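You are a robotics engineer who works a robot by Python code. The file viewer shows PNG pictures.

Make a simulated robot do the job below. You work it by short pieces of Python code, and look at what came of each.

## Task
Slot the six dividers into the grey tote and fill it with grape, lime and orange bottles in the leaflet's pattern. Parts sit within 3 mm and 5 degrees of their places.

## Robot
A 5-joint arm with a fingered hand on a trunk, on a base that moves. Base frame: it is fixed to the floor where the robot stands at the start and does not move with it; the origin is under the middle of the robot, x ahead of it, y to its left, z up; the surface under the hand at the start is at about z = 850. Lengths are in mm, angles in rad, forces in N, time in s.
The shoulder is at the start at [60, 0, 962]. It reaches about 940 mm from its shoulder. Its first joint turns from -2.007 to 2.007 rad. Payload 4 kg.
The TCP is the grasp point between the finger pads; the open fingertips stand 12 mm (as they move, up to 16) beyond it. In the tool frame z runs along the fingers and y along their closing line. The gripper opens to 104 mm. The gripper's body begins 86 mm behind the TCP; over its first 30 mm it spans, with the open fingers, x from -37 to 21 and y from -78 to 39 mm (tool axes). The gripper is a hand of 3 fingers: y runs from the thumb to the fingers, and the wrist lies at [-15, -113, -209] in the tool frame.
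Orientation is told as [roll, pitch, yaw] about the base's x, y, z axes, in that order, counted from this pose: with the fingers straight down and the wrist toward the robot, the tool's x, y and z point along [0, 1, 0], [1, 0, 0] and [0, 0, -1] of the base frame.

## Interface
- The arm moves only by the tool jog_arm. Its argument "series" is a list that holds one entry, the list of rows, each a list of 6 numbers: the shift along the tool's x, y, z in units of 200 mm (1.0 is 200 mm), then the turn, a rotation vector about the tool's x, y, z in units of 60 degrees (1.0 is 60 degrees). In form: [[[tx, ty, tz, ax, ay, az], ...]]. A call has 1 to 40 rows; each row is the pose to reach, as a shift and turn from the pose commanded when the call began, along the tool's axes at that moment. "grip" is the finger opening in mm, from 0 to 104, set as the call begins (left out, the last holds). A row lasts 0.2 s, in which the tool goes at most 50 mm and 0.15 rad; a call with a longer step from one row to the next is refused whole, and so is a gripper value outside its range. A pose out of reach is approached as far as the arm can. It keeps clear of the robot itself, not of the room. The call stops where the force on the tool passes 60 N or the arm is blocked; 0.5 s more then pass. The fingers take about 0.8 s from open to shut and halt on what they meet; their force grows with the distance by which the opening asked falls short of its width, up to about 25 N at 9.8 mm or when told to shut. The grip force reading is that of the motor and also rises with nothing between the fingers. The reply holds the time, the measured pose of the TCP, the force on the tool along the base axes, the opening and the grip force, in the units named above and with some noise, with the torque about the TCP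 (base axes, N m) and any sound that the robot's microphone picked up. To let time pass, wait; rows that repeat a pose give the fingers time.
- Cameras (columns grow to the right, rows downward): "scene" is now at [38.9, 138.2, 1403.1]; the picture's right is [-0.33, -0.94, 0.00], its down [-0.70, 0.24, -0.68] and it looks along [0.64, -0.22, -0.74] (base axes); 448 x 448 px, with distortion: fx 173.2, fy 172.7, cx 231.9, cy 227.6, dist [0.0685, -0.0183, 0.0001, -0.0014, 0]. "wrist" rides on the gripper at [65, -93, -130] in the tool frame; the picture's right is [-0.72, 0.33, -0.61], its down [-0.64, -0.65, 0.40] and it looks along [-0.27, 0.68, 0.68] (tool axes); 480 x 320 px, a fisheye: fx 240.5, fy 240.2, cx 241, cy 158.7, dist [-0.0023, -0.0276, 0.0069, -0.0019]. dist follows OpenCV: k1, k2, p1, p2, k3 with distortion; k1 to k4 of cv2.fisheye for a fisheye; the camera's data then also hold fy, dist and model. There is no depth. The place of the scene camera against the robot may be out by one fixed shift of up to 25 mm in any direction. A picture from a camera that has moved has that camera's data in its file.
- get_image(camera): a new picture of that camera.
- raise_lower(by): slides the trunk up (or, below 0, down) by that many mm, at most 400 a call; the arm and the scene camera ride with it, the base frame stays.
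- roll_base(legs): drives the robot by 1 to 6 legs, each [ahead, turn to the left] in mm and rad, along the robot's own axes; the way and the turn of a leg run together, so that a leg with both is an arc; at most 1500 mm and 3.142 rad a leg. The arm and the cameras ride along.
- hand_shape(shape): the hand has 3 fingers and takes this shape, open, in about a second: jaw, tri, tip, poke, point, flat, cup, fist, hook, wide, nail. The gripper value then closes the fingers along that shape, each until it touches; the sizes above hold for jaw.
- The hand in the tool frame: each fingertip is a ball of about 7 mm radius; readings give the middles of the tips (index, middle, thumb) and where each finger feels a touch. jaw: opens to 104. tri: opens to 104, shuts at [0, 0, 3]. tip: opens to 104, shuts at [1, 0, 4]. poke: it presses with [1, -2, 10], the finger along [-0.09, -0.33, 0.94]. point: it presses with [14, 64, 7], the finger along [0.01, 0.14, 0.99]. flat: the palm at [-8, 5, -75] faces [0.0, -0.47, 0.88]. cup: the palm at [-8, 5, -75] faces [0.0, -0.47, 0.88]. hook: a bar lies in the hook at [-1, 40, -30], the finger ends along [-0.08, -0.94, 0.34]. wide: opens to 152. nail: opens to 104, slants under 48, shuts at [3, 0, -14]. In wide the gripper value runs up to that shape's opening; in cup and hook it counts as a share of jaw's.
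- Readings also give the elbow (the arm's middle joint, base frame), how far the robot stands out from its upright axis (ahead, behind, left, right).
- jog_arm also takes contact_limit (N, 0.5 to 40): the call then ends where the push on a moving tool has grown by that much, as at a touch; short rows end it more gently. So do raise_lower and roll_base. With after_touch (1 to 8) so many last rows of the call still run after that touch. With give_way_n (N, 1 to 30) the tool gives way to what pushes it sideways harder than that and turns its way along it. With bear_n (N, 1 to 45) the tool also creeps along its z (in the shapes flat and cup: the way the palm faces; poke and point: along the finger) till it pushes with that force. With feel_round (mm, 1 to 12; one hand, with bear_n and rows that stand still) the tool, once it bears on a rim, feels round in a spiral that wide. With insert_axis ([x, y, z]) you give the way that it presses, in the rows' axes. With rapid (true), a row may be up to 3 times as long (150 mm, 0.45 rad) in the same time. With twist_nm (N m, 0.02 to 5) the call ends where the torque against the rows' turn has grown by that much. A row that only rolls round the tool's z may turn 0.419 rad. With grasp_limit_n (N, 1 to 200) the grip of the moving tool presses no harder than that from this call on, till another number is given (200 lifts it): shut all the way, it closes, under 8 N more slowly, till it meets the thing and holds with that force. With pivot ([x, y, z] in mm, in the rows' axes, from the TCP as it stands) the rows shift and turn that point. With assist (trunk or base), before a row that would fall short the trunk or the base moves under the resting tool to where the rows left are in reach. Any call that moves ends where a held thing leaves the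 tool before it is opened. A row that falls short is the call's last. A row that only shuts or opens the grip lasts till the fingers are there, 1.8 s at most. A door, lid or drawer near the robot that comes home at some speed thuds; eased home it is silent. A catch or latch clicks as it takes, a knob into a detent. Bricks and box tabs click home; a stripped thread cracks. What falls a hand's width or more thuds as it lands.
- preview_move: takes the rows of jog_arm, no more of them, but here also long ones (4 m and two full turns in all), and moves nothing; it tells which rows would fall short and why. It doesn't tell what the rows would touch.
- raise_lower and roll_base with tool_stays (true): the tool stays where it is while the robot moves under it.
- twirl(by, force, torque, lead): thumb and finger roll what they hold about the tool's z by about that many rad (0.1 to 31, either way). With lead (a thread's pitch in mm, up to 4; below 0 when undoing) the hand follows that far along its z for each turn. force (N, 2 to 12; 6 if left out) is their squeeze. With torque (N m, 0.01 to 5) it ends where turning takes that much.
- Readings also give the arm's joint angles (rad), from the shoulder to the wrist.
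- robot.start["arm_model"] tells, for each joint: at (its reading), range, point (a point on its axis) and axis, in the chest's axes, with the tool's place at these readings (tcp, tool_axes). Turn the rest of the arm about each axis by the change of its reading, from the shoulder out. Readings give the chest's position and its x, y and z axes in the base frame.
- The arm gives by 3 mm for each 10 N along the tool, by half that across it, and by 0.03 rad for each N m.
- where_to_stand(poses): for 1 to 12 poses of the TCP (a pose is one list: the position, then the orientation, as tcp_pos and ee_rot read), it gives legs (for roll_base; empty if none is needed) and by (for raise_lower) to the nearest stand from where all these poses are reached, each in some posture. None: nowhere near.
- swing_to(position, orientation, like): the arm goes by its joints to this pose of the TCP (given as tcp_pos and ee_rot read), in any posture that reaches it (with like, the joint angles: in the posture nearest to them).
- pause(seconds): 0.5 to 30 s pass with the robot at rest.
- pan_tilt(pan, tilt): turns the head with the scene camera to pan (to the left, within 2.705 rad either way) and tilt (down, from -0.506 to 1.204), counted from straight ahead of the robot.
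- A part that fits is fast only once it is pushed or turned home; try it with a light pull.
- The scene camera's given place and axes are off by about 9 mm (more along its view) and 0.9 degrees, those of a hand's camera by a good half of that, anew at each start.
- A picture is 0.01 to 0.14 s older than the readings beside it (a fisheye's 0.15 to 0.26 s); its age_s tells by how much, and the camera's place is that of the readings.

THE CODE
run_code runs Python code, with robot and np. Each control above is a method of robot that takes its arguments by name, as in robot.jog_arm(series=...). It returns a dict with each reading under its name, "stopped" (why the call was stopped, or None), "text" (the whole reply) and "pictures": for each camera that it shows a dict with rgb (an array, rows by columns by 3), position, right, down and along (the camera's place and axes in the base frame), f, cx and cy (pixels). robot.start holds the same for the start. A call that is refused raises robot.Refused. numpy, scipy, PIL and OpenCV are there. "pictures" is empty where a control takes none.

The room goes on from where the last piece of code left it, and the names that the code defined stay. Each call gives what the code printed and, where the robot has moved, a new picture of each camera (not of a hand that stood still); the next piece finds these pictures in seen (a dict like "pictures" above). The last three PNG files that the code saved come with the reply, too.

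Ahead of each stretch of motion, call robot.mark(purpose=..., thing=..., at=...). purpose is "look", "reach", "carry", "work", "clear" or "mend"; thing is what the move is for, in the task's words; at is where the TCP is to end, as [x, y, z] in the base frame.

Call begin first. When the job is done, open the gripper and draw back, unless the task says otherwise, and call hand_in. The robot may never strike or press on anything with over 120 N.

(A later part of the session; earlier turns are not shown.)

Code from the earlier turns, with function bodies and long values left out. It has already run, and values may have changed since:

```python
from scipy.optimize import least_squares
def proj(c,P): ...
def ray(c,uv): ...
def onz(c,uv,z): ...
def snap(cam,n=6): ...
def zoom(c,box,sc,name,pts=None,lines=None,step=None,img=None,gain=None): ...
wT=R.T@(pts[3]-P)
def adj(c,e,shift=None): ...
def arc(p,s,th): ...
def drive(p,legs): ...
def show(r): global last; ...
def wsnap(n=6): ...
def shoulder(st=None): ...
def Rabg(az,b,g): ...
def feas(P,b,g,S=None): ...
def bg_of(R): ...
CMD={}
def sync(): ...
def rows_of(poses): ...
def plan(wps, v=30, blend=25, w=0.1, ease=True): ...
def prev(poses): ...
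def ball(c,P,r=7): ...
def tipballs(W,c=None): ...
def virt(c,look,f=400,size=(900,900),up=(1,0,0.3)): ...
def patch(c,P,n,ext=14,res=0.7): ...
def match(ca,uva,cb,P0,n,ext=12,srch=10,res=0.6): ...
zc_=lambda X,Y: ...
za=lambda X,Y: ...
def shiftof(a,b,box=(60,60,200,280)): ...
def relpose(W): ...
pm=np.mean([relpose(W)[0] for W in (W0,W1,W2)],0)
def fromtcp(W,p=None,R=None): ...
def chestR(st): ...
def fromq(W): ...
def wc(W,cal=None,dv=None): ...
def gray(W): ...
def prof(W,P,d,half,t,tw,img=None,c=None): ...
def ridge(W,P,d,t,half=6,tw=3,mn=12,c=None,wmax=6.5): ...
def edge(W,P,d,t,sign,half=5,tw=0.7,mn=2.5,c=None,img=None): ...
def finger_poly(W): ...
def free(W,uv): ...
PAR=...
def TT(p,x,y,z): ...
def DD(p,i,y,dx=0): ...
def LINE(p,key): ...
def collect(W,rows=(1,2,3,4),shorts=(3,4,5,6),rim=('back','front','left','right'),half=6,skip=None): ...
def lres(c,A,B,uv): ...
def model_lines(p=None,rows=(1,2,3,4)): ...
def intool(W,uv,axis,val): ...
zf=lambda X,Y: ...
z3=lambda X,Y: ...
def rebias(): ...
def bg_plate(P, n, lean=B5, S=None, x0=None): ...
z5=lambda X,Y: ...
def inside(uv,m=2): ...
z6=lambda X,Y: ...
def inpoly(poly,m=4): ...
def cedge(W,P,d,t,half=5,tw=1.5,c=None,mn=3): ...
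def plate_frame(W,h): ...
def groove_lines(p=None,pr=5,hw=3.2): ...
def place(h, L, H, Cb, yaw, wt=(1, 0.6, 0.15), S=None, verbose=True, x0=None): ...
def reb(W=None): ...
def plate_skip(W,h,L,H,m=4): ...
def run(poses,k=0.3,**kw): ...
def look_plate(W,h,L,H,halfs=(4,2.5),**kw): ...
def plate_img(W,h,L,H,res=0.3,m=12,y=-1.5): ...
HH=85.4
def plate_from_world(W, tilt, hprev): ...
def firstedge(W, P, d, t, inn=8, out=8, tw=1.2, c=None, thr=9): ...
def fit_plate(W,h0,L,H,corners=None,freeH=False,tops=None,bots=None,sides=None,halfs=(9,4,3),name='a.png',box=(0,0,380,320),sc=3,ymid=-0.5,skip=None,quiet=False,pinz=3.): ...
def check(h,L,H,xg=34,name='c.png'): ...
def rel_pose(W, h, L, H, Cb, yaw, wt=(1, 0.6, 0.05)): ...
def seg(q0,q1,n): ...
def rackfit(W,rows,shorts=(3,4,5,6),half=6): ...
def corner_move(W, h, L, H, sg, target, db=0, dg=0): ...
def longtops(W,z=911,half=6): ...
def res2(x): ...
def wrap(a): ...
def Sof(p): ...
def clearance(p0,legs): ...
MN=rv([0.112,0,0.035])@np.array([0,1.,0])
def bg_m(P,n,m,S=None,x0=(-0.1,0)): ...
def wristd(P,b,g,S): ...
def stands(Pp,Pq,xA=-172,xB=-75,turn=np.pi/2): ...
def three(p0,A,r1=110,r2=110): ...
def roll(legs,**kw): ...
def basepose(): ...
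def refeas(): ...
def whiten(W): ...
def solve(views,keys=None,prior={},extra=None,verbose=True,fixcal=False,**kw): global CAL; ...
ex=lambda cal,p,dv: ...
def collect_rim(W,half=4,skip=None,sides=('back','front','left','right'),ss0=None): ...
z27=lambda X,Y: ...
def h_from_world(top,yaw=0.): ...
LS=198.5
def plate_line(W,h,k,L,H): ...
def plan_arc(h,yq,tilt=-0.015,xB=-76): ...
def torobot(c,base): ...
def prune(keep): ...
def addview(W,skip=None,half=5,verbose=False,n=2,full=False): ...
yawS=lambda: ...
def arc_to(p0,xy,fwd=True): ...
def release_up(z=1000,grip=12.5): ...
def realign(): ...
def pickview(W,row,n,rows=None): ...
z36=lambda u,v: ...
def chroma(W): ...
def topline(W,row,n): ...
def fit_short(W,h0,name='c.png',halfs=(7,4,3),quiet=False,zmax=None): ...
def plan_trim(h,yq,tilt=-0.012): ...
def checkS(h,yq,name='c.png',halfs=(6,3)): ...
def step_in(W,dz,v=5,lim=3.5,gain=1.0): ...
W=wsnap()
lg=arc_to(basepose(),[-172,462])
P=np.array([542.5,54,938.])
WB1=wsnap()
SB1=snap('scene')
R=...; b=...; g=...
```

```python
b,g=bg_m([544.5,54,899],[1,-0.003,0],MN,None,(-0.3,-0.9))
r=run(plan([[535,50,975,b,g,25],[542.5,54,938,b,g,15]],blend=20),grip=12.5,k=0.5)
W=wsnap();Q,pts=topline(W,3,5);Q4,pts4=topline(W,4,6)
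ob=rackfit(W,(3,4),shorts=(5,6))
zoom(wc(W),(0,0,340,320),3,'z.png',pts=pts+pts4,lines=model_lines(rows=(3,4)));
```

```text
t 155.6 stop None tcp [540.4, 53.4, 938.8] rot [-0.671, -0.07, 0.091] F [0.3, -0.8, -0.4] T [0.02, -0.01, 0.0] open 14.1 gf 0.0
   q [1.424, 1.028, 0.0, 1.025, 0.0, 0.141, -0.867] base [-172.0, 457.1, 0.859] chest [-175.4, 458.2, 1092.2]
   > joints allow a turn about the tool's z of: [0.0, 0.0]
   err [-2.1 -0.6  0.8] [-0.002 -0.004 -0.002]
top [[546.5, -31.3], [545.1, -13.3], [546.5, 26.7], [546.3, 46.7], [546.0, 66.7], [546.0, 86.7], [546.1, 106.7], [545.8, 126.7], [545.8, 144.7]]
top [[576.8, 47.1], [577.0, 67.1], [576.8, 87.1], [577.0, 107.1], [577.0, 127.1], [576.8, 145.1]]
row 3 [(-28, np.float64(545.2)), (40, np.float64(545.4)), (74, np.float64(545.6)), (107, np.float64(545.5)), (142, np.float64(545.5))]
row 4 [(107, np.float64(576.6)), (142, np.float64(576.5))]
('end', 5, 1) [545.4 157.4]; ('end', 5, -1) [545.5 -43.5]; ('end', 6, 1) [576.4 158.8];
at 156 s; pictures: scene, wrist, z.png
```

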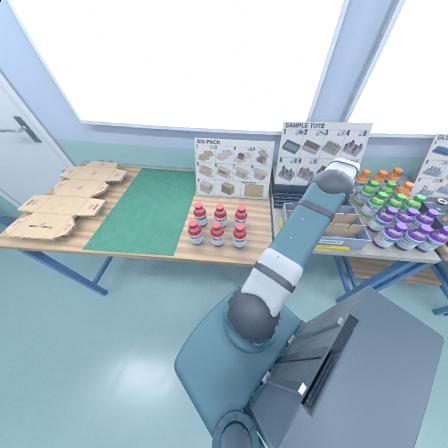

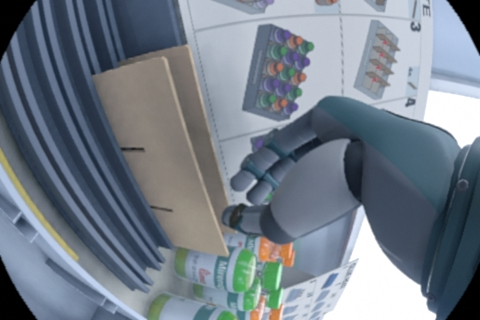

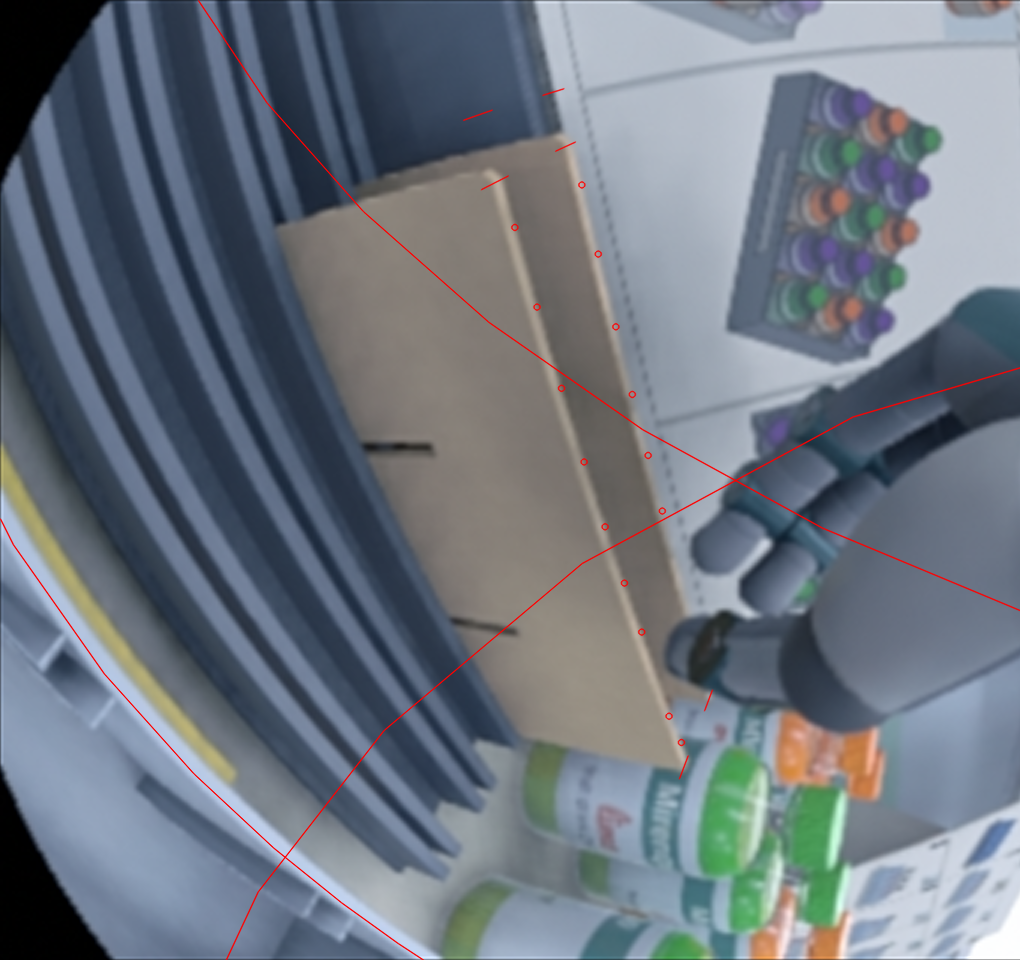

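```python
WB2=W
b,g,_=bg_of(CMD['R']);print(CMD['P'],b,g)
robot.mark(purpose="reach", thing="third short divider", at=[541.0,54.0,898.5])
r=run(plan([[543.2,54.3,922,b,g,5],[543.2,54.3,911,b,g,4],[541.3,54.3,904,b,g,3.5],[541.3,54.3,898.3,b,g,3]],blend=3,ease=False),contact_limit=5,k=0)
```

```text
[541.45  53.7  938.4 ] -0.3019212256799637 -0.8677332049420988
t 157.9 stop None tcp [542.2, 55.1, 898.4] rot [-0.668, -0.068, 0.09] F [0.3, 0.5, -0.8] T [-0.01, -0.01, 0.0] open 14.1 gf 0.1
   q [1.422, 1.093, 0.0, 1.021, 0.0, 0.08, -0.866] base [-172.0, 457.1, 0.859] chest [-175.4, 458.2, 1092.2]
   > joints allow a turn about the tool's z of: [0.0, 0.0]
   err [0.9 0.8 0.1] [ 0.002  0.    -0.002]
at 158 s; pictures: scene, wrist
```

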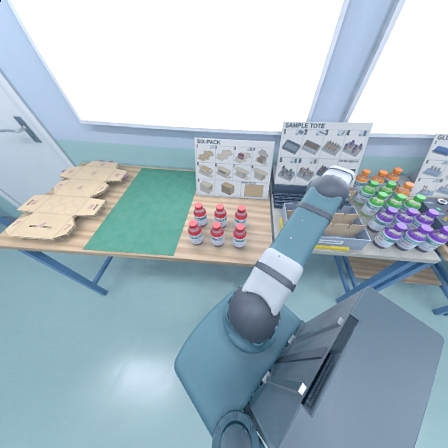

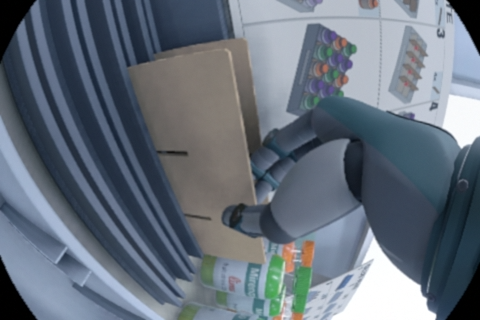

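```python
b,g,_=bg_of(CMD['R']);x,y,z=CMD['P']
robot.mark(purpose="reach", thing="third short divider", at=[544.0,54.5,898.5])
r=run(seg([x,y,z,b,g],[x+2.3,y,z,b,g],2)+seg([x+2.3,y,z,b,g],[x+2.3,y,z,b,g],1),grip=0,k=0)
x,y,z=CMD['P']
robot.mark(purpose="carry", thing="third short divider", at=[float(x),float(y),1012.0])
if np.linalg.norm(r['force'])<6:
    r=run(plan([[x,y,z+25,b,g,8],[x,y,1012,b,g,22]],blend=5),k=0.4)
    W=wsnap();hs=fit_short(W,h_from_world([last['tcp_pos'][0]+0.5,58,last['tcp_pos'][2]+11]))
```

```text
t 159.0 stop None tcp [543.4, 54.4, 898.8] rot [-0.668, -0.068, 0.09] F [0.1, -0.1, -0.2] T [-0.04, -0.06, -0.09] open 0.0 gf 24.3
   q [1.421, 1.098, 0.0, 1.011, 0.0, 0.084, -0.866] base [-172.0, 457.1, 0.859] chest [-175.3, 458.2, 1092.2]
   > touch: [[9.8, 1.9, 3.6], [-10.8, 0.6, 3.6], [0.6, -2.5, 3.1]]
   > joints allow a turn about the tool's z of: [0.0, 0.0]
   err [-0.2  0.1  0.5] [ 0.002  0.    -0.004]
t 161.2 stop None tcp [544.0, 54.7, 1012.6] rot [-0.668, -0.068, 0.092] F [-0.8, 0.2, -0.5] T [-0.02, -0.03, 0.02] open 0.0 gf 25.1
   q [1.421, 0.944, 0.0, 0.965, 0.0, 0.283, -0.864] base [-172.0, 457.1, 0.859] chest [-175.4, 458.2, 1092.2]
   > touch: [[6.3, 1.3, 2.5], [-10.8, 0.7, 2.8], [0.4, -1.4, 3.0]]
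   > joints allow a turn about the tool's z of: [0.0, 0.0]
   err [0.4 0.4 0.6] [ 0.002  0.    -0.002]
plate in tool [ -6.    1.1 -14.6] [0.088 0.68  0.065] rms 0.11 good {'topf': 7, 'bot': 19, 'L': 9, 'R': 10} bad 3
  world top [ 543.7   59.1 1027.8] X [-0.004  1.     0.016] Z [ 0.006  0.016 -1.   ]
at 161 s; pictures: scene, wrist, c.png
```

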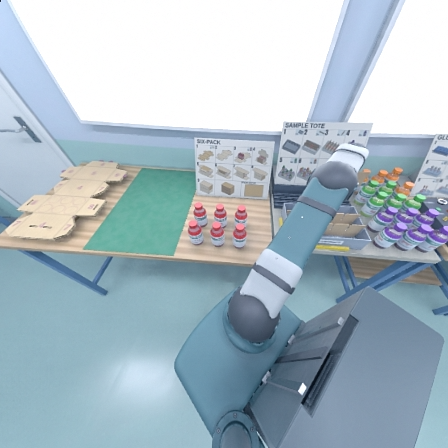

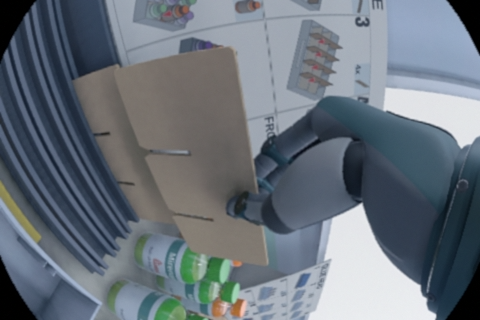

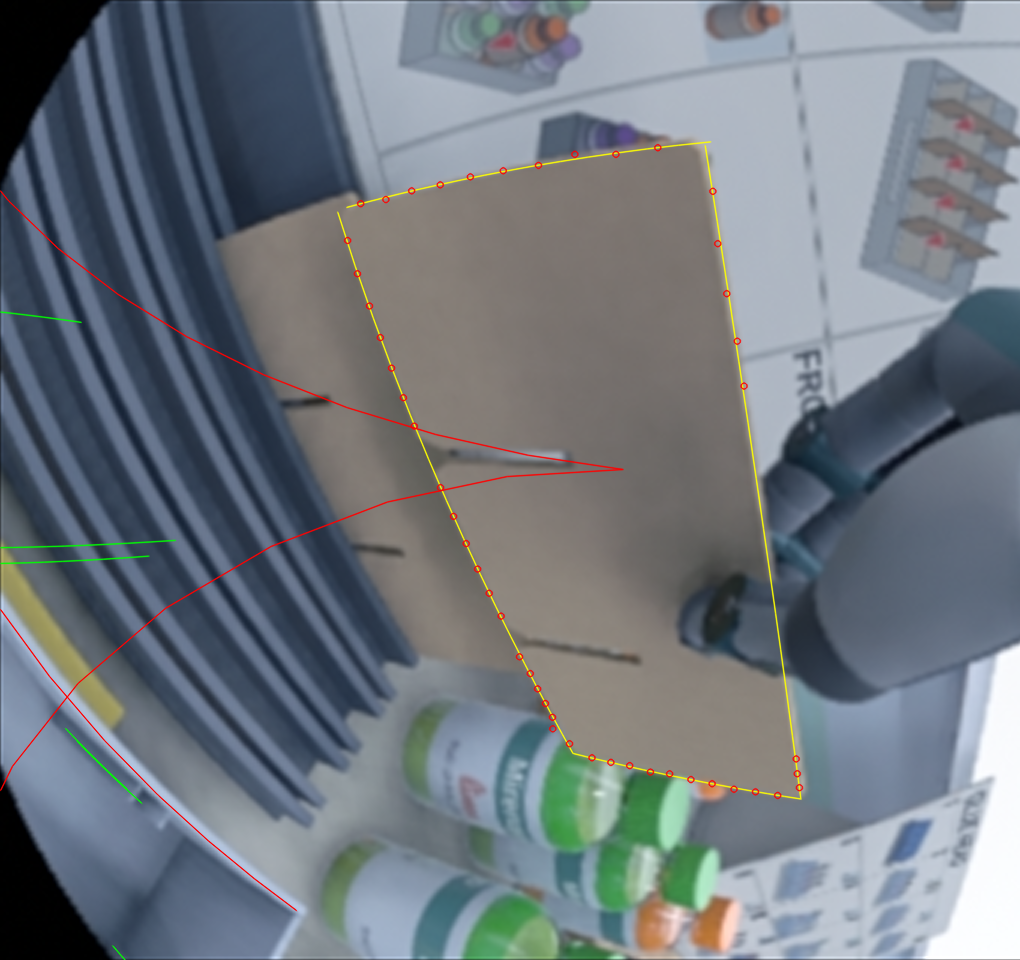

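```python
WB3=W
yq=-33.8
for xB in(-76,-60,-48):lg,B=plan_arc(hs,yq,tilt=-0.012,xB=xB)
```

```text
arc [-1156.36     1.62] B [ -76.   -571.05    2.48] tcp [343.2   128.877 986.233  -0.31   -0.899] wrist,az [640.209   0.98 ] clear (36, 280)
arc [-1137.776     1.656] B [ -60.   -547.41    2.51] tcp [343.2   128.877 986.233  -0.31   -0.899] wrist,az [613.923   0.98 ] clear (36, 265)
arc [-1124.109     1.684] B [ -48.   -529.58    2.54] tcp [343.2   128.877 986.233  -0.31   -0.899] wrist,az [594.206   0.98 ] clear (36, 253)
at 161 s; pictures: none, as the robot has not moved
```

```python
lg,B=plan_arc(hs,yq,tilt=-0.012,xB=-74)
robot.mark(purpose="carry", thing="third short divider", at=[343.0,129.0,899.0])
r=roll(lg)
W=wsnap();h=fit_short(W,hs);addview(W,plate_skip(W,h,LS,HH))
v=rel_pose(W,h,LS,HH,TT(PAR,0,yq,919),yawS(),wt=(1,0.6,0.1));plan_trim(h,yq)
```

```text
arc [-1154.015     1.624] B [ -74.   -568.11    2.48] tcp [343.2   128.877 986.233  -0.31   -0.899] wrist,az [636.923   0.98 ] clear (36, 279)
t 167.5 stop None tcp [294.3, 163.5, 1011.6] rot [-0.67, -0.071, 1.705] F [0.3, 0.3, 0.5] T [-0.01, -0.01, -0.01] open 0.0 gf 24.6
   q [1.421, 0.946, 0.0, 0.965, 0.0, 0.283, -0.866] base [-77.7, -570.5, 2.472] chest [-79.2, -570.2, 1091.5]
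   > touch: [[4.9, 3.0, 3.5], [-13.3, -0.7, 1.9], [-1.2, -1.5, 2.9]]
   > cut short: leg 1
   base [ -79.2   -570.2      2.471] cmd-meas [-0.003  0.     0.003]
plate in tool [ -6.    1.1 -15.1] [0.052 0.611 0.184] rms 0.15 good {'topf': 9, 'bot': 16, 'L': 10, 'R': 9} bad 3
  world top [ 289.6  162.9 1027.2] X [-0.997  0.058 -0.042] Z [ 0.047  0.084 -0.995]
rim {'back': 5, 'front': 6} med 0.04 bad 0 dv [-0.37  0.15 -0.02] [ 0.001  0.001 -0.   ]
cmd [333.7 128.1 988.1] [-0.276 -1.037] from [ 294.6  163.3 1011.2] [-0.301 -0.867] yaw err 0.0018 lean -0.0034 tilt -0.1471
trim [-95.2] B [  -4.59 -629.34    2.47] tcp [342.579 128.169 985.553  -0.213  -0.881] wrist,az [668.959   1.092]
at 168 s; pictures: scene, wrist, c.png
```

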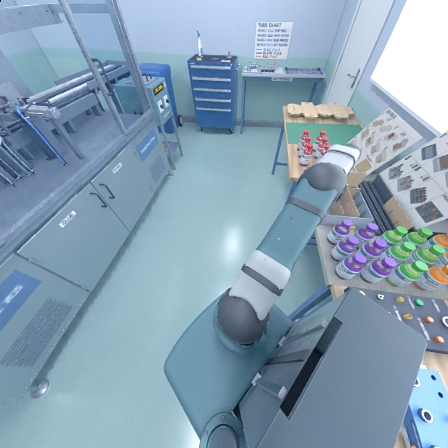

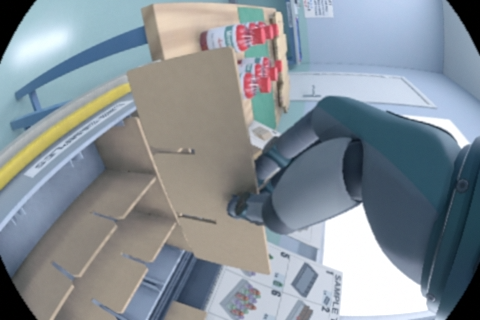

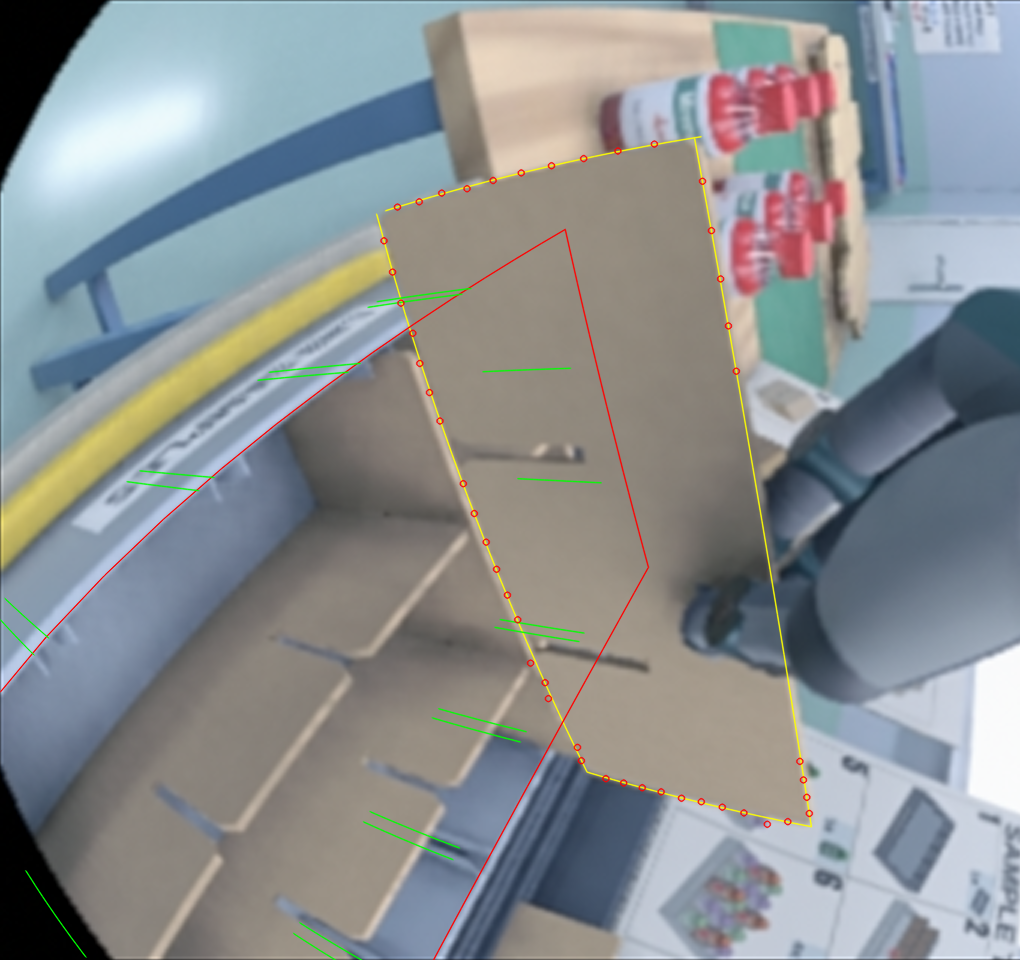

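```python
print(last['fingertips'])
r=robot.pause(seconds=0.6);show(r);print(last['fingertips'])
W=wsnap();h=fit_short(W,h,halfs=(9,5,3));addview(W,plate_skip(W,h,LS,HH))
v=rel_pose(W,h,LS,HH,TT(PAR,0,yq,919),yawS(),wt=(1,0.6,0.1));plan_trim(h,yq)
```

```text
[[4.6, 5.3, 3.5], [-13.6, 4.2, 1.8], [-0.7, -5.9, 1.5]]
t 168.1 stop None tcp [294.1, 163.6, 1011.6] rot [-0.67, -0.071, 1.707] F [-0.2, 0.1, -0.7] T [-0.03, 0.0, 0.0] open 0.0 gf 25.3
   q [1.421, 0.946, 0.0, 0.965, 0.0, 0.283, -0.866] base [-77.7, -570.4, 2.472] chest [-79.1, -570.2, 1091.5]
   > mean force: [-0.18, -0.27, 0.02]
   > touch: [[5.2, 2.2, 3.3], [-12.7, 0.5, 1.9], [-1.7, -1.5, 2.8]]
[[3.6, 5.8, 4.1], [-13.4, 3.5, 3.4], [-0.7, -5.9, 1.5]]
plate in tool [ -6.1   0.4 -15.5] [0.047 0.614 0.18 ] rms 0.2 good {'topf': 9, 'bot': 16, 'L': 9, 'R': 10} bad 3
  world top [ 289.4  162.2 1027.5] X [-0.998  0.05  -0.04 ] Z [ 0.044  0.087 -0.995]
rim {'back': 5, 'front': 6} med 0.07 bad 0 dv [-1.47  0.56  0.09] [ 0.001  0.002 -0.   ]
cmd [336.  128.2 987.7] [-0.269 -1.03 ] from [ 294.6  163.3 1011.2] [-0.301 -0.867] yaw err 0.0016 lean -0.0030 tilt -0.1344
trim [-87.4] B [ -10.55 -624.5     2.47] tcp [342.649 128.848 985.193  -0.212  -0.887] wrist,az [668.399   1.083]
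at 168 s; pictures: scene, wrist, c.png
```

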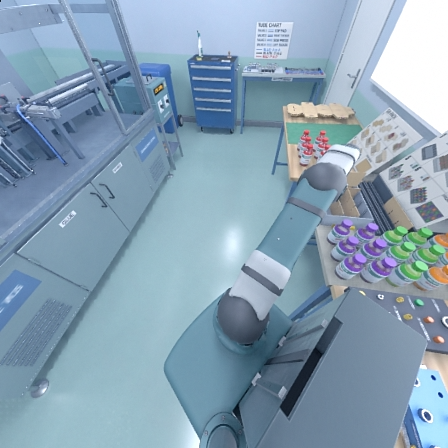

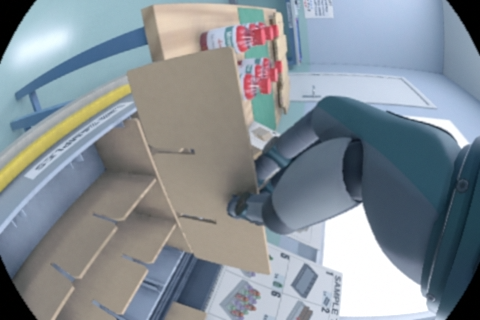

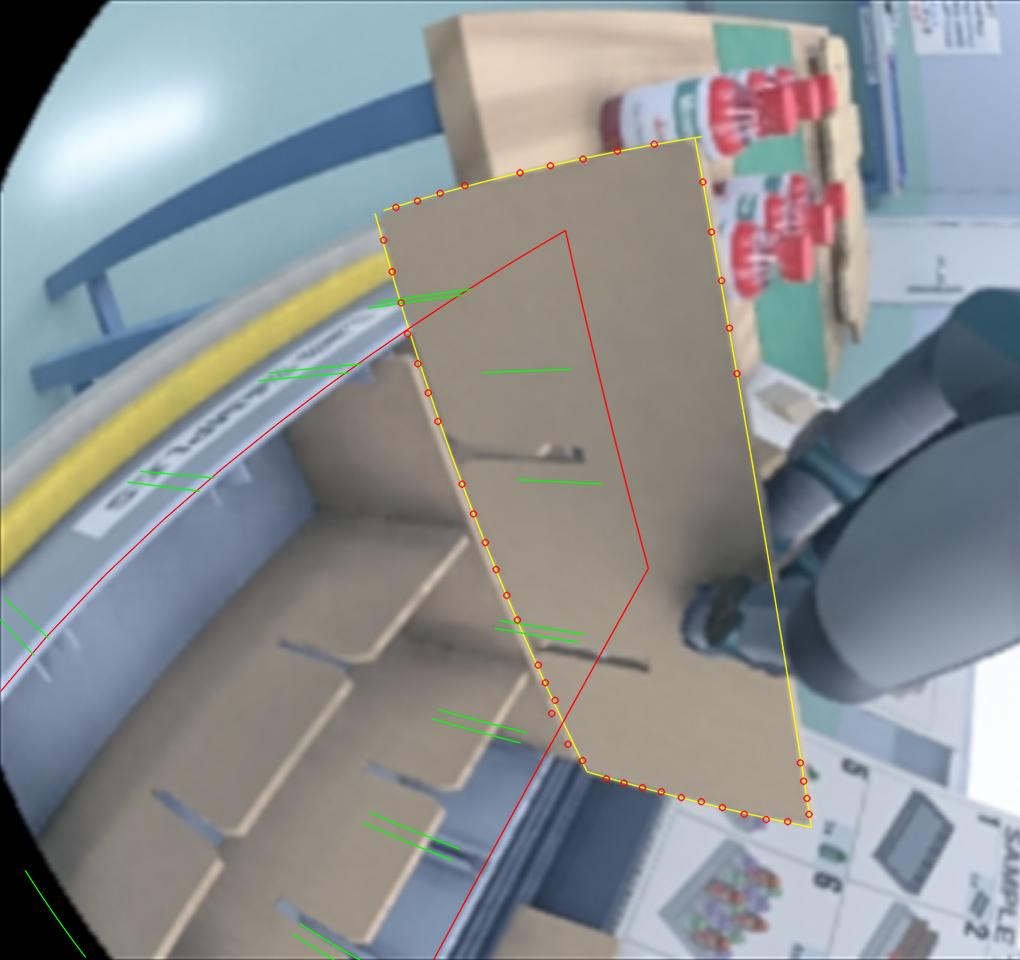

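```python
p0=basepose();b,g,_=bg_of(CMD['R']);Cb=TT(PAR,0,yq,PAR['tz']+20)
for s,th in((0,0),(-36,0),(-50,-0.3),(-60,-0.45),(-70,-0.6)):
    B=arc(p0,s,th);S=Sof(B);print(s,th,B.round(2))
    for hh in(h,hs):
        v=place(hh,LS,HH,Cb,yawS(),wt=(1,0.02,1),S=S,x0=np.r_[Cb+[0,0,75],b,g]);print('     wrist',np.round(wristd(v[:3],v[3],v[4],S),2))
S2=snap('scene');zoom(S2,(224,160,448,448),4,'z.png');
```

```text
0 0 [ -79.1  -570.2     2.47]
place: tcp [343.5 142.3 983.8] b,g [-0.037 -1.014] yaw err 0.0001 lean -0.1942 tilt -0.0001
     wrist [704.46   0.99]
place: tcp [344.  130.7 986.2] b,g [-0.282 -0.904] yaw err 0.0000 lean -0.0253 tilt -0.0000
     wrist [647.86   0.98]
-36 0 [ -50.88 -592.55    2.47]
place: tcp [343.5 138.  984.5] b,g [-0.09  -0.963] yaw err 0.0001 lean -0.1322 tilt -0.0001
     wrist [693.47   1.03]
place: tcp [344.  123.7 986. ] b,g [-0.365 -0.839] yaw err -0.0001 lean 0.0733 tilt 0.0000
     wrist [630.91   1.01]
-50 -0.3 [ -45.11 -606.62    2.17]
place: tcp [343.5 135.6 984.8] b,g [-0.12  -0.937] yaw err 0.0001 lean -0.0982 tilt -0.0001
     wrist [677.36   1.05]
place: tcp [344.  119.8 985.6] b,g [-0.413 -0.805] yaw err -0.0001 lean 0.1287 tilt 0.0001
     wrist [611.57   1.03]
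-60 -0.45 [ -41.88 -616.61    2.02]
place: tcp [343.5 133.8 985. ] b,g [-0.143 -0.919] yaw err 0.0001 lean -0.0717 tilt -0.0001
     wrist [670.37   1.06]
place: tcp [344.  116.7 985.2] b,g [-0.452 -0.779] yaw err -0.0002 lean 0.1731 tilt 0.0001
     wrist [602.05   1.04]
-70 -0.6 [ -40.11 -627.08    1.87]
place: tcp [343.5 131.8 985.1] b,g [-0.168 -0.9  ] yaw err 0.0000 lean -0.0432 tilt -0.0000
     wrist [664.96   1.07]
place: tcp [344.  113.2 984.5] b,g [-0.495 -0.752] yaw err -0.0003 lean 0.2223 tilt 0.0002
     wrist [593.92   1.06]
at 168 s; pictures: z.png
```

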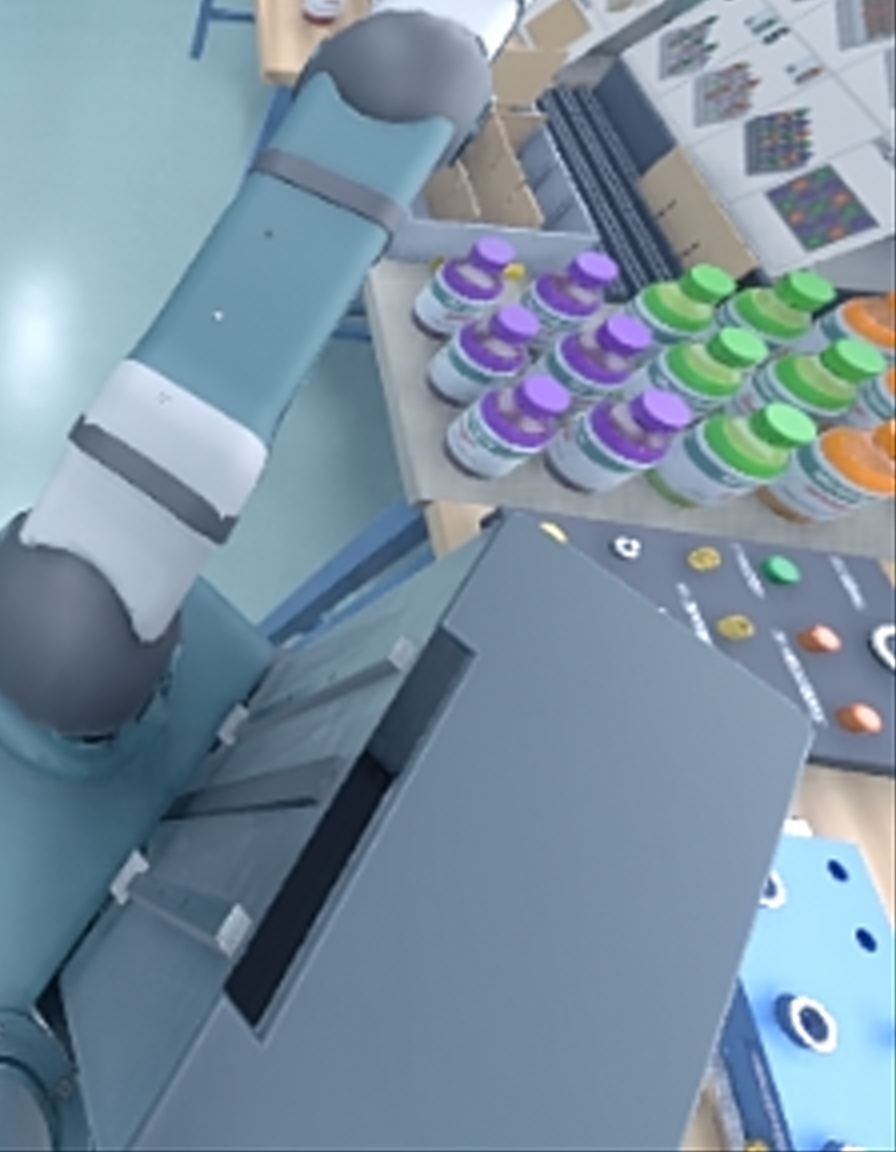

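```python
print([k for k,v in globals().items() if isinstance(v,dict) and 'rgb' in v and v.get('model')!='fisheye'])
zoom(SB1,(310,230,448,340),7,'z.png',step=10)
for uv in((358,275),(440,287),(348,257)):
    print([onz(SB1,np.array([uv],float),z)[0].round(0).tolist() for z in(100,200,300,400)])
```

```text
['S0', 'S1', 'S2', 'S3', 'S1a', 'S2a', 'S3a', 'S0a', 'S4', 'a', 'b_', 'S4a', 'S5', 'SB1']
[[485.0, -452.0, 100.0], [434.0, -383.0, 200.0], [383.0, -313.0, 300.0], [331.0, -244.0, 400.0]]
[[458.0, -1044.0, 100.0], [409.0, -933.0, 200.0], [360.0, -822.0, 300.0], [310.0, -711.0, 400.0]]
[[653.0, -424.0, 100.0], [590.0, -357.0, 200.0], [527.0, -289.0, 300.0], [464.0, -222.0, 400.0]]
at 168 s; pictures: z.png
```

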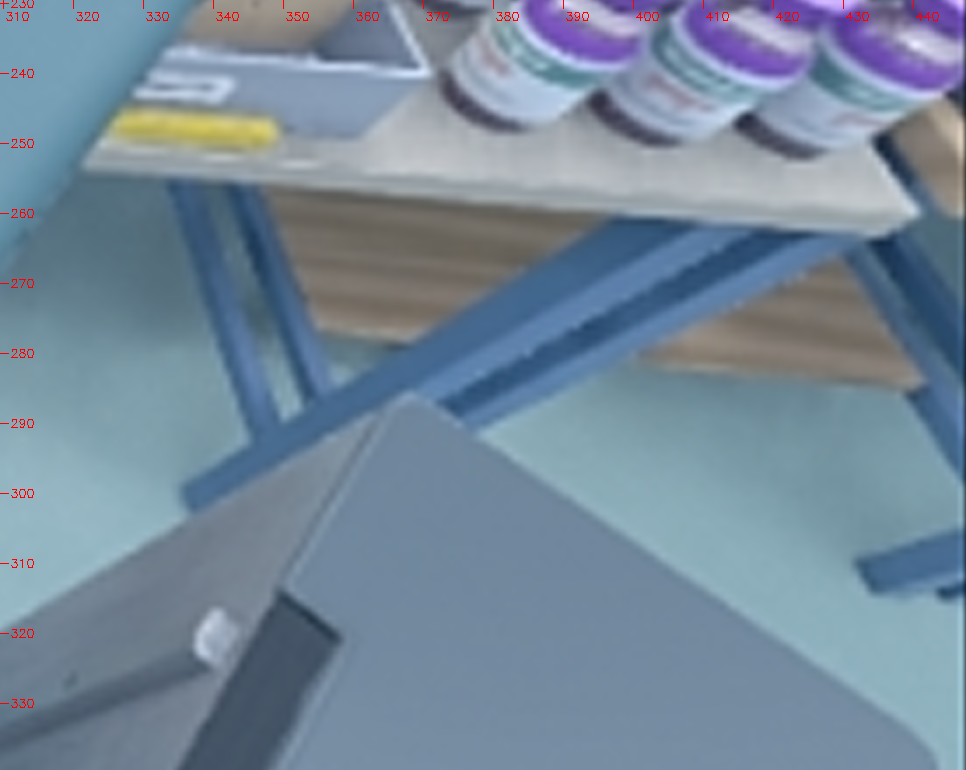

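```python
c=S2;C0=np.array(last['chest position']);A=np.array(last['chest axes'])
print(A@(c['position']-C0))
for nm,uv in dict(carr_r=(292,322),carr_l=(237,408),top_fr=(350,288),top_br=(426,342),top_bl=(402,447),slot=(289,420)).items():
    d=A@ray(c,np.array([uv],float))[0];o=A@(c['position']-C0)
    print(nm,[(z,(o+d*(z-o[2])/d[2])[:2].round(0).tolist()) for z in(-120,-60,200,260,300,340)])
for uv in((328,285),(332,297),(315,228)):
    print(uv,onz(adj(c,np.zeros(6)),np.array([uv],float),822)[0].round(0))
zoom(S2,(150,250,448,448),3.4,'z.png',step=20);
```

```text
[ 11.415 105.826 434.085]
carr_r [(-120, [-29.0, -87.0]), (-60, [-25.0, -66.0]), (200, [-6.0, 25.0]), (260, [-1.0, 45.0]), (300, [2.0, 59.0]), (340, [4.0, 73.0])]
carr_l [(-120, [-42.0, 140.0]), (-60, [-36.0, 136.0]), (200, [-11.0, 120.0]), (260, [-5.0, 116.0]), (300, [-2.0, 114.0]), (340, [2.0, 112.0])]
top_fr [(-120, [-95.0, -300.0]), (-60, [-83.0, -256.0]), (200, [-34.0, -65.0]), (260, [-22.0, -22.0]), (300, [-14.0, 8.0]), (340, [-7.0, 37.0])]
top_br [(-120, [-284.0, -304.0]), (-60, [-252.0, -259.0]), (200, [-114.0, -67.0]), (260, [-82.0, -23.0]), (300, [-60.0, 7.0]), (340, [-39.0, 36.0])]
top_bl [(-120, [-303.0, -63.0]), (-60, [-269.0, -44.0]), (200, [-121.0, 35.0]), (260, [-87.0, 53.0]), (300, [-65.0, 65.0]), (340, [-42.0, 77.0])]
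slot [(-120, [-129.0, 71.0]), (-60, [-113.0, 75.0]), (200, [-48.0, 91.0]), (260, [-33.0, 95.0]), (300, [-22.0, 97.0]), (340, [-12.0, 100.0])]
(328, 285) [ 190. -328.  822.]
(332, 297) [ 196. -374.  822.]
(315, 228) [183. -32. 822.]
at 168 s; pictures: z.png
```

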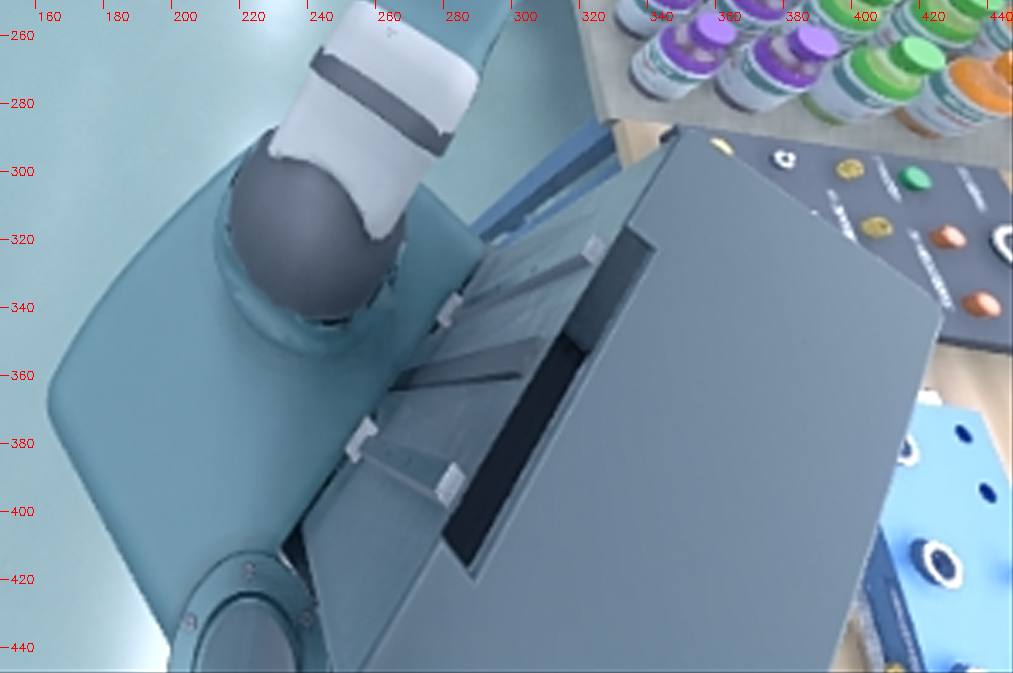

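```python
robot.mark(purpose="carry", thing="third short divider", at=[343.0,129.0,899.0])
r=roll([[-80.,0.]])
print(last['fingertips'])
W=wsnap();h=fit_short(W,h,halfs=(9,5,3));addview(W,plate_skip(W,h,LS,HH))
v=rel_pose(W,h,LS,HH,TT(PAR,0,yq,919),yawS(),wt=(1,0.6,0.1));v2=rel_pose(W,h,LS,HH,TT(PAR,0,yq,919),yawS(),wt=(1,0.3,0.5));plan_trim(h,yq)
```

```text
t 169.7 stop None tcp [358.5, 114.1, 1012.5] rot [-0.67, -0.071, 1.707] F [-0.5, 0.4, -0.5] T [-0.02, 0.02, 0.0] open 0.0 gf 24.9
   q [1.421, 0.946, 0.0, 0.965, 0.0, 0.283, -0.866] base [-18.5, -618.6, 2.474] chest [-16.5, -621.1, 1091.1]
   > touch: [[5.7, 2.6, 2.6], [-13.4, 0.3, 2.1], [-1.8, -1.1, 2.9]]
   base [ -16.5   -621.1      2.472] cmd-meas [-0.003  0.     0.001]
[[3.6, 5.8, 4.1], [-13.4, 3.5, 3.4], [-0.7, -5.9, 1.5]]
plate in tool [ -6.3   1.4 -14.8] [0.058 0.614 0.174] rms 0.12 good {'topf': 9, 'bot': 19, 'L': 8, 'R': 10} bad 0
  world top [ 354.2  113.8 1028.1] X [-0.998  0.048 -0.041] Z [ 0.044  0.075 -0.996]
rim {'back': 7, 'front': 13, 'left': 3, 'right': 10} med 0.11 bad 1 dv [-0.36 -1.79 -1.14] [-0.002  0.006 -0.004]
cmd [342.4 129.4 989.5] [-0.228 -0.896] from [ 359.   113.8 1012.1] [-0.301 -0.867] yaw err 0.0002 lean -0.0003 tilt -0.0216
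cmd [343.  130.5 989.5] [-0.209 -0.892] from [ 359.   113.8 1012.1] [-0.301 -0.867] yaw err 0.0028 lean -0.0154 tilt -0.0102
trim [-9.7] B [  -8.9  -627.12    2.47] tcp [342.23  127.946 985.615  -0.222  -0.878] wrist,az [667.1     1.086]
at 170 s; pictures: scene, wrist, c.png
```

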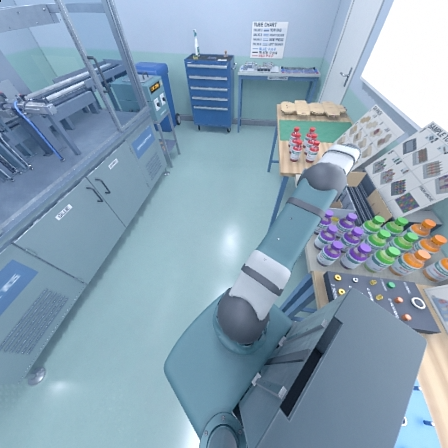

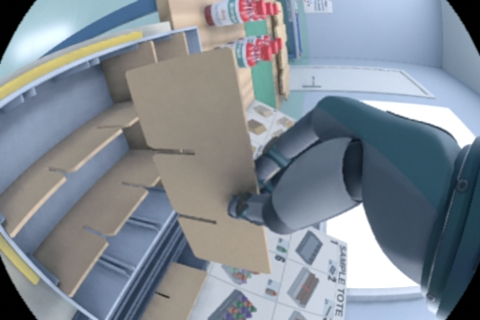

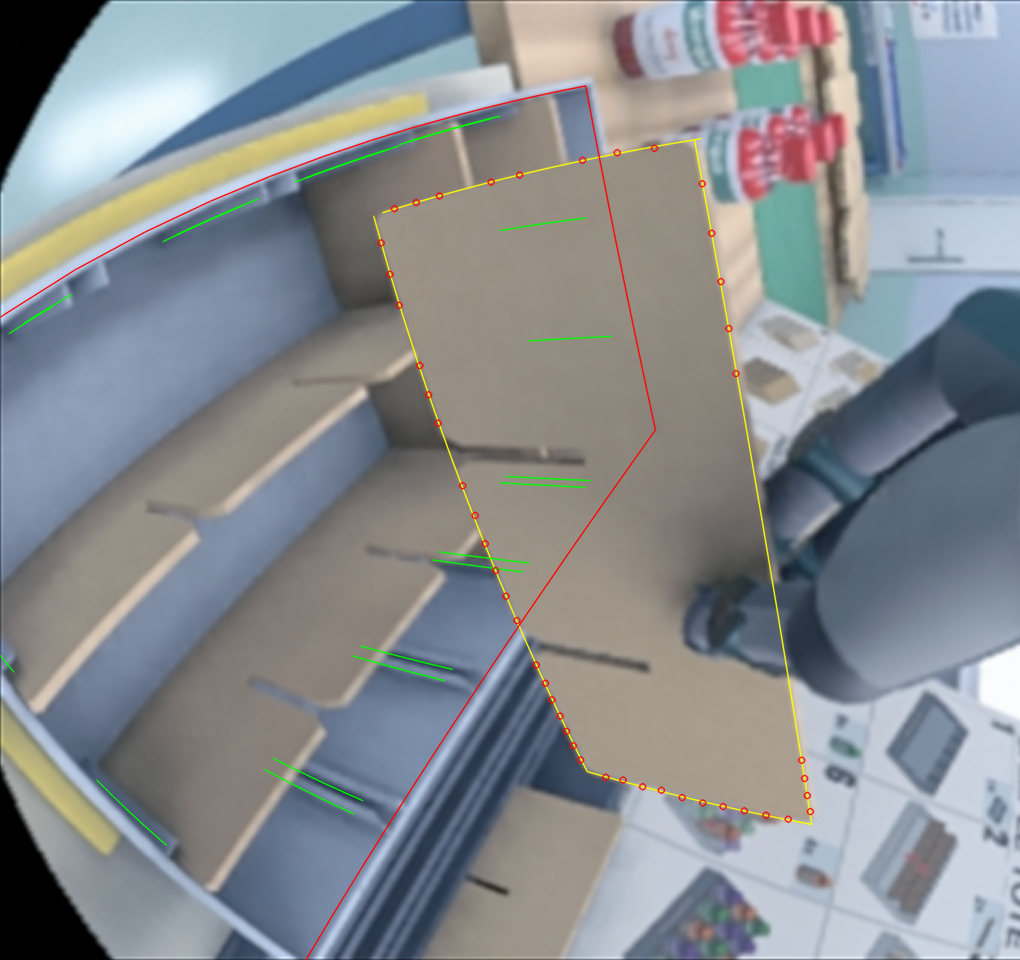

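```python
WB4=W
v=(v+2*v2)/3
r=run(plan([[v[0],v[1],v[2]+8,v[3],v[4],14],[*v,8]],blend=6,w=0.05),k=0)
W,h=checkS(h,yq)
```

```text
t 171.2 stop None tcp [341.2, 131.4, 990.4] rot [-0.631, 0.008, 1.75] F [0.7, 0.8, -0.1] T [0.0, -0.01, -0.03] open 0.0 gf 25.3
   q [1.393, 1.047, 0.0, 0.799, 0.0, 0.431, -0.89] base [-18.5, -618.6, 2.474] chest [-16.5, -621.2, 1091.1]
   > touch: [[3.9, -0.2, 1.9], [-8.3, 4.4, 3.9], [-2.7, -0.9, 2.7]]
   > joints allow a turn about the tool's z of: [0.0, 0.0]
   err [-1.6  1.2  0.9] [0.004 0.002 0.003]
rim {'back': 4, 'front': 10, 'right': 6} med 0.06 bad 0 dv [-0.77 -1.37 -0.82] [-0.001  0.005 -0.004]
plate in tool [ -5.9   2.8 -17.9] [0.176 0.513 0.296] rms 0.81 good {'topf': 4, 'bot': 2, 'L': 2, 'R': 1} bad 10
  world top [ 334.3  131.9 1007.5] X [-0.981  0.152 -0.119] Z [ 0.108 -0.082 -0.991]
  near corner (gap, dy, dz) [ 6.1 10.9 15.1] far corner [ -1.9 -18.5  38.8]
at 171 s; pictures: scene, wrist, c.png
```

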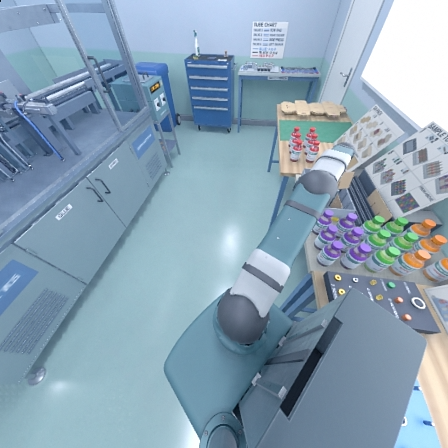

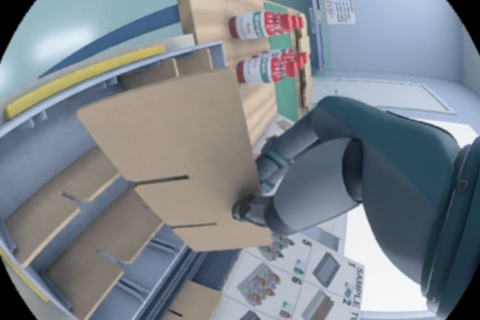

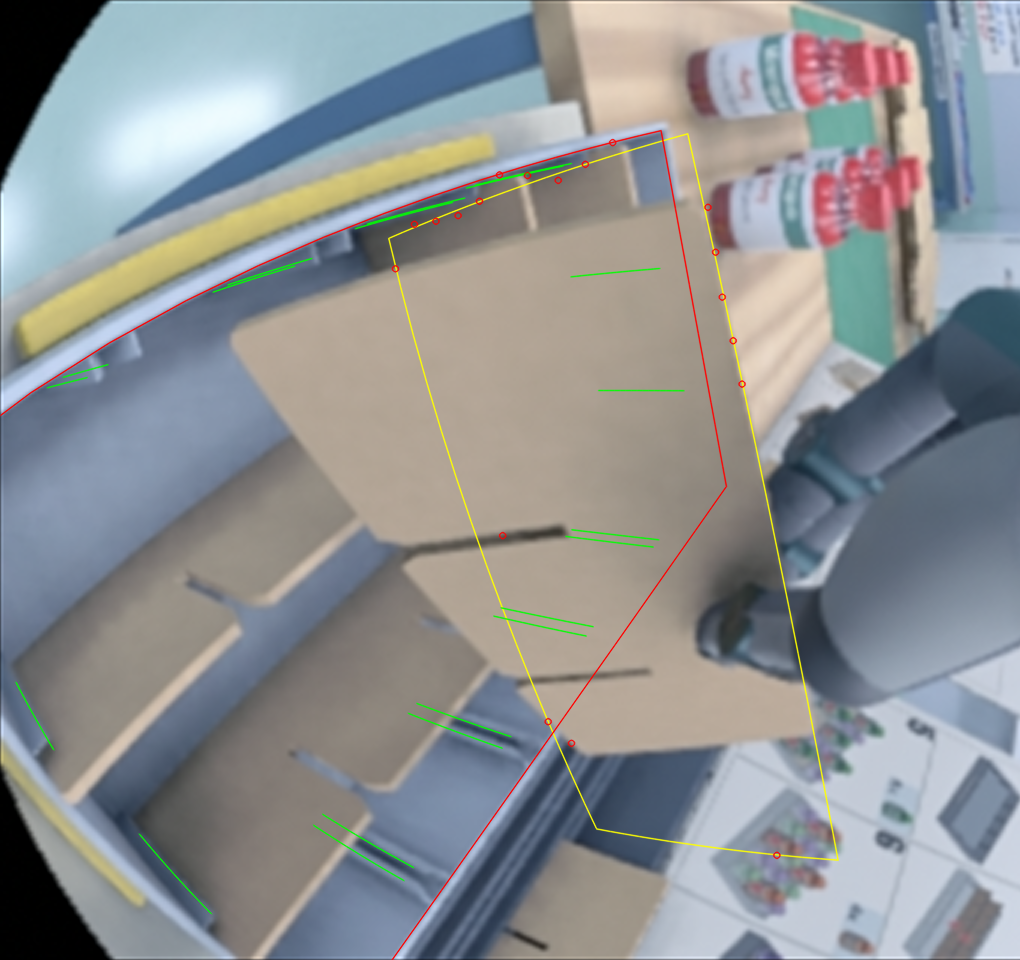

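```python
print(last['fingertips'])
def hcorn(W,h0,corners):
    c=wc(W)
    def f0(v):
        O,R=plate_frame(W,v[:6]);Q={'TL':[LS/2,-1.5,0],'TR':[-LS/2,-1.5,0],'BL':[LS/2,-1.5,HH],'BR':[-LS/2,-1.5,HH]}
        return np.r_[np.concatenate([proj(c,O+R@np.array(Q[k]))[0]-uv for k,uv in corners.items()]),(v[:3]-h0[:3])/5,(v[3:6]-h0[3:6])/0.5]
    return least_squares(f0,h0).x
W=wsnap();h1=hcorn(W,hs,dict(TL=(229,65),BL=(75,110),BR=(193,252),TR=(271,245)));print(h1.round(2))
W,h=checkS(h1,yq)
```

```text
[[4.6, 2.8, 2.8], [-8.1, 8.0, 3.9], [-5.9, -6.0, 2.0]]
[ -7.46   4.83 -13.35   0.3    0.68  -0.25]
rim {'back': 4, 'front': 13, 'left': 3, 'right': 6} med 0.06 bad 0 dv [-0.86 -1.26 -1.15] [-0.003  0.004 -0.003]
plate in tool [ -9.5   4.3 -13.4] [ 0.287  0.693 -0.263] rms 0.1 good {'topf': 3, 'bot': 19, 'L': 6, 'R': 6} bad 6
  world top [ 339.4  134.5 1005.6] X [-0.945 -0.312  0.101] Z [ 0.018 -0.356 -0.934]
  near corner (gap, dy, dz) [  7.5 -55.8  39.9] far corner [ 4.4  6.8 19.9]
at 171 s; pictures: c.png
```

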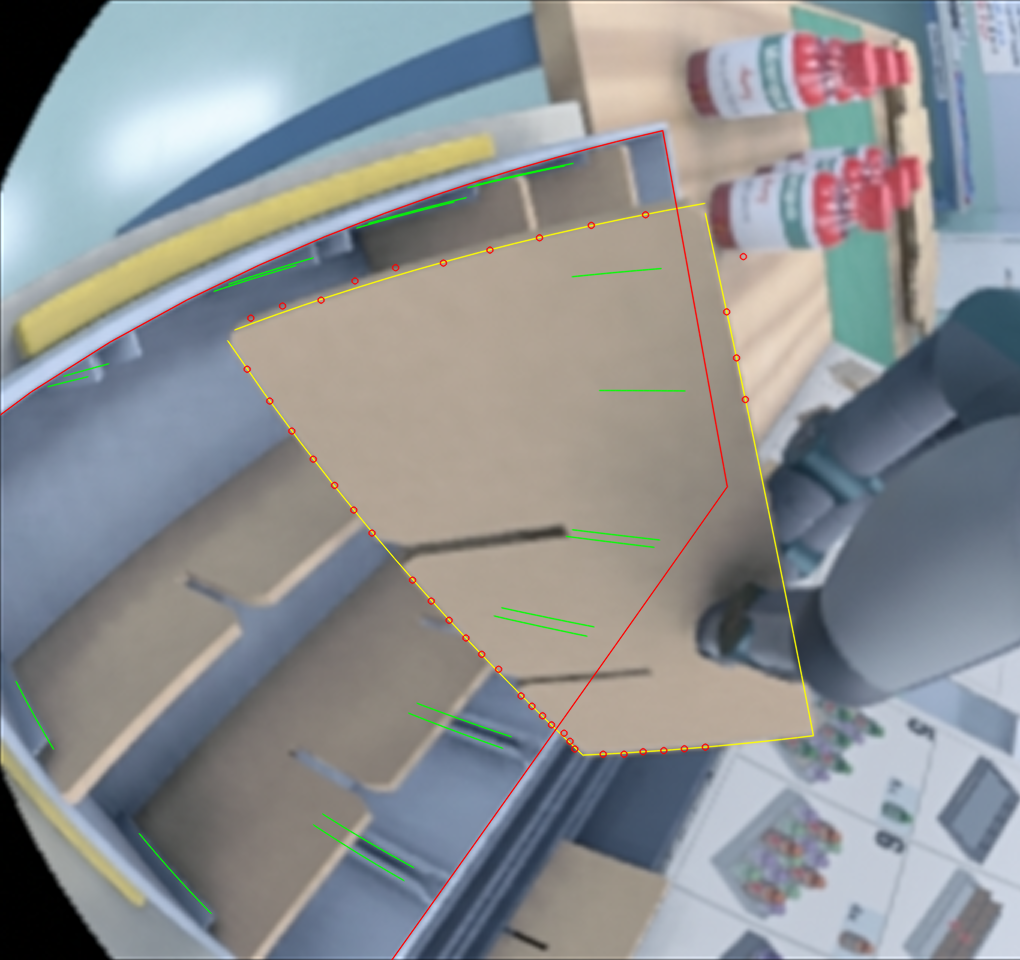

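```python
robot.mark(purpose="mend", thing="third short divider", at=[float(a) for a in CMD['P']])
b,g,_=bg_of(CMD['R']);x,y,z=CMD['P']
r=run(seg([x,y,z,b,g],[x,y,z,b,g],2),k=0,grasp_limit_n=12)
print(last['fingertips'])
W=wsnap()
```

```text
t 172.1 stop None tcp [341.5, 131.6, 989.9] rot [-0.631, 0.008, 1.75] F [-1.3, -0.1, 0.4] T [-0.03, 0.02, 0.02] open 0.0 gf 12.7
   q [1.393, 1.047, 0.0, 0.798, 0.0, 0.431, -0.89] base [-18.5, -618.6, 2.476] chest [-16.4, -621.2, 1091.1]
   > mean force: [-0.07, -0.29, -0.21]
   > touch: [[5.8, 0.5, 3.0], [-10.9, 1.3, 3.4], [-2.4, -2.3, 3.0]]
   > joints allow a turn about the tool's z of: [0.0, 0.0]
   err [-1.3  1.4  0.4] [0.004 0.002 0.003]
[[6.4, 4.9, 3.4], [-11.0, 5.9, 3.9], [-1.3, -6.7, 2.2]]
at 172 s; pictures: scene, wrist
```

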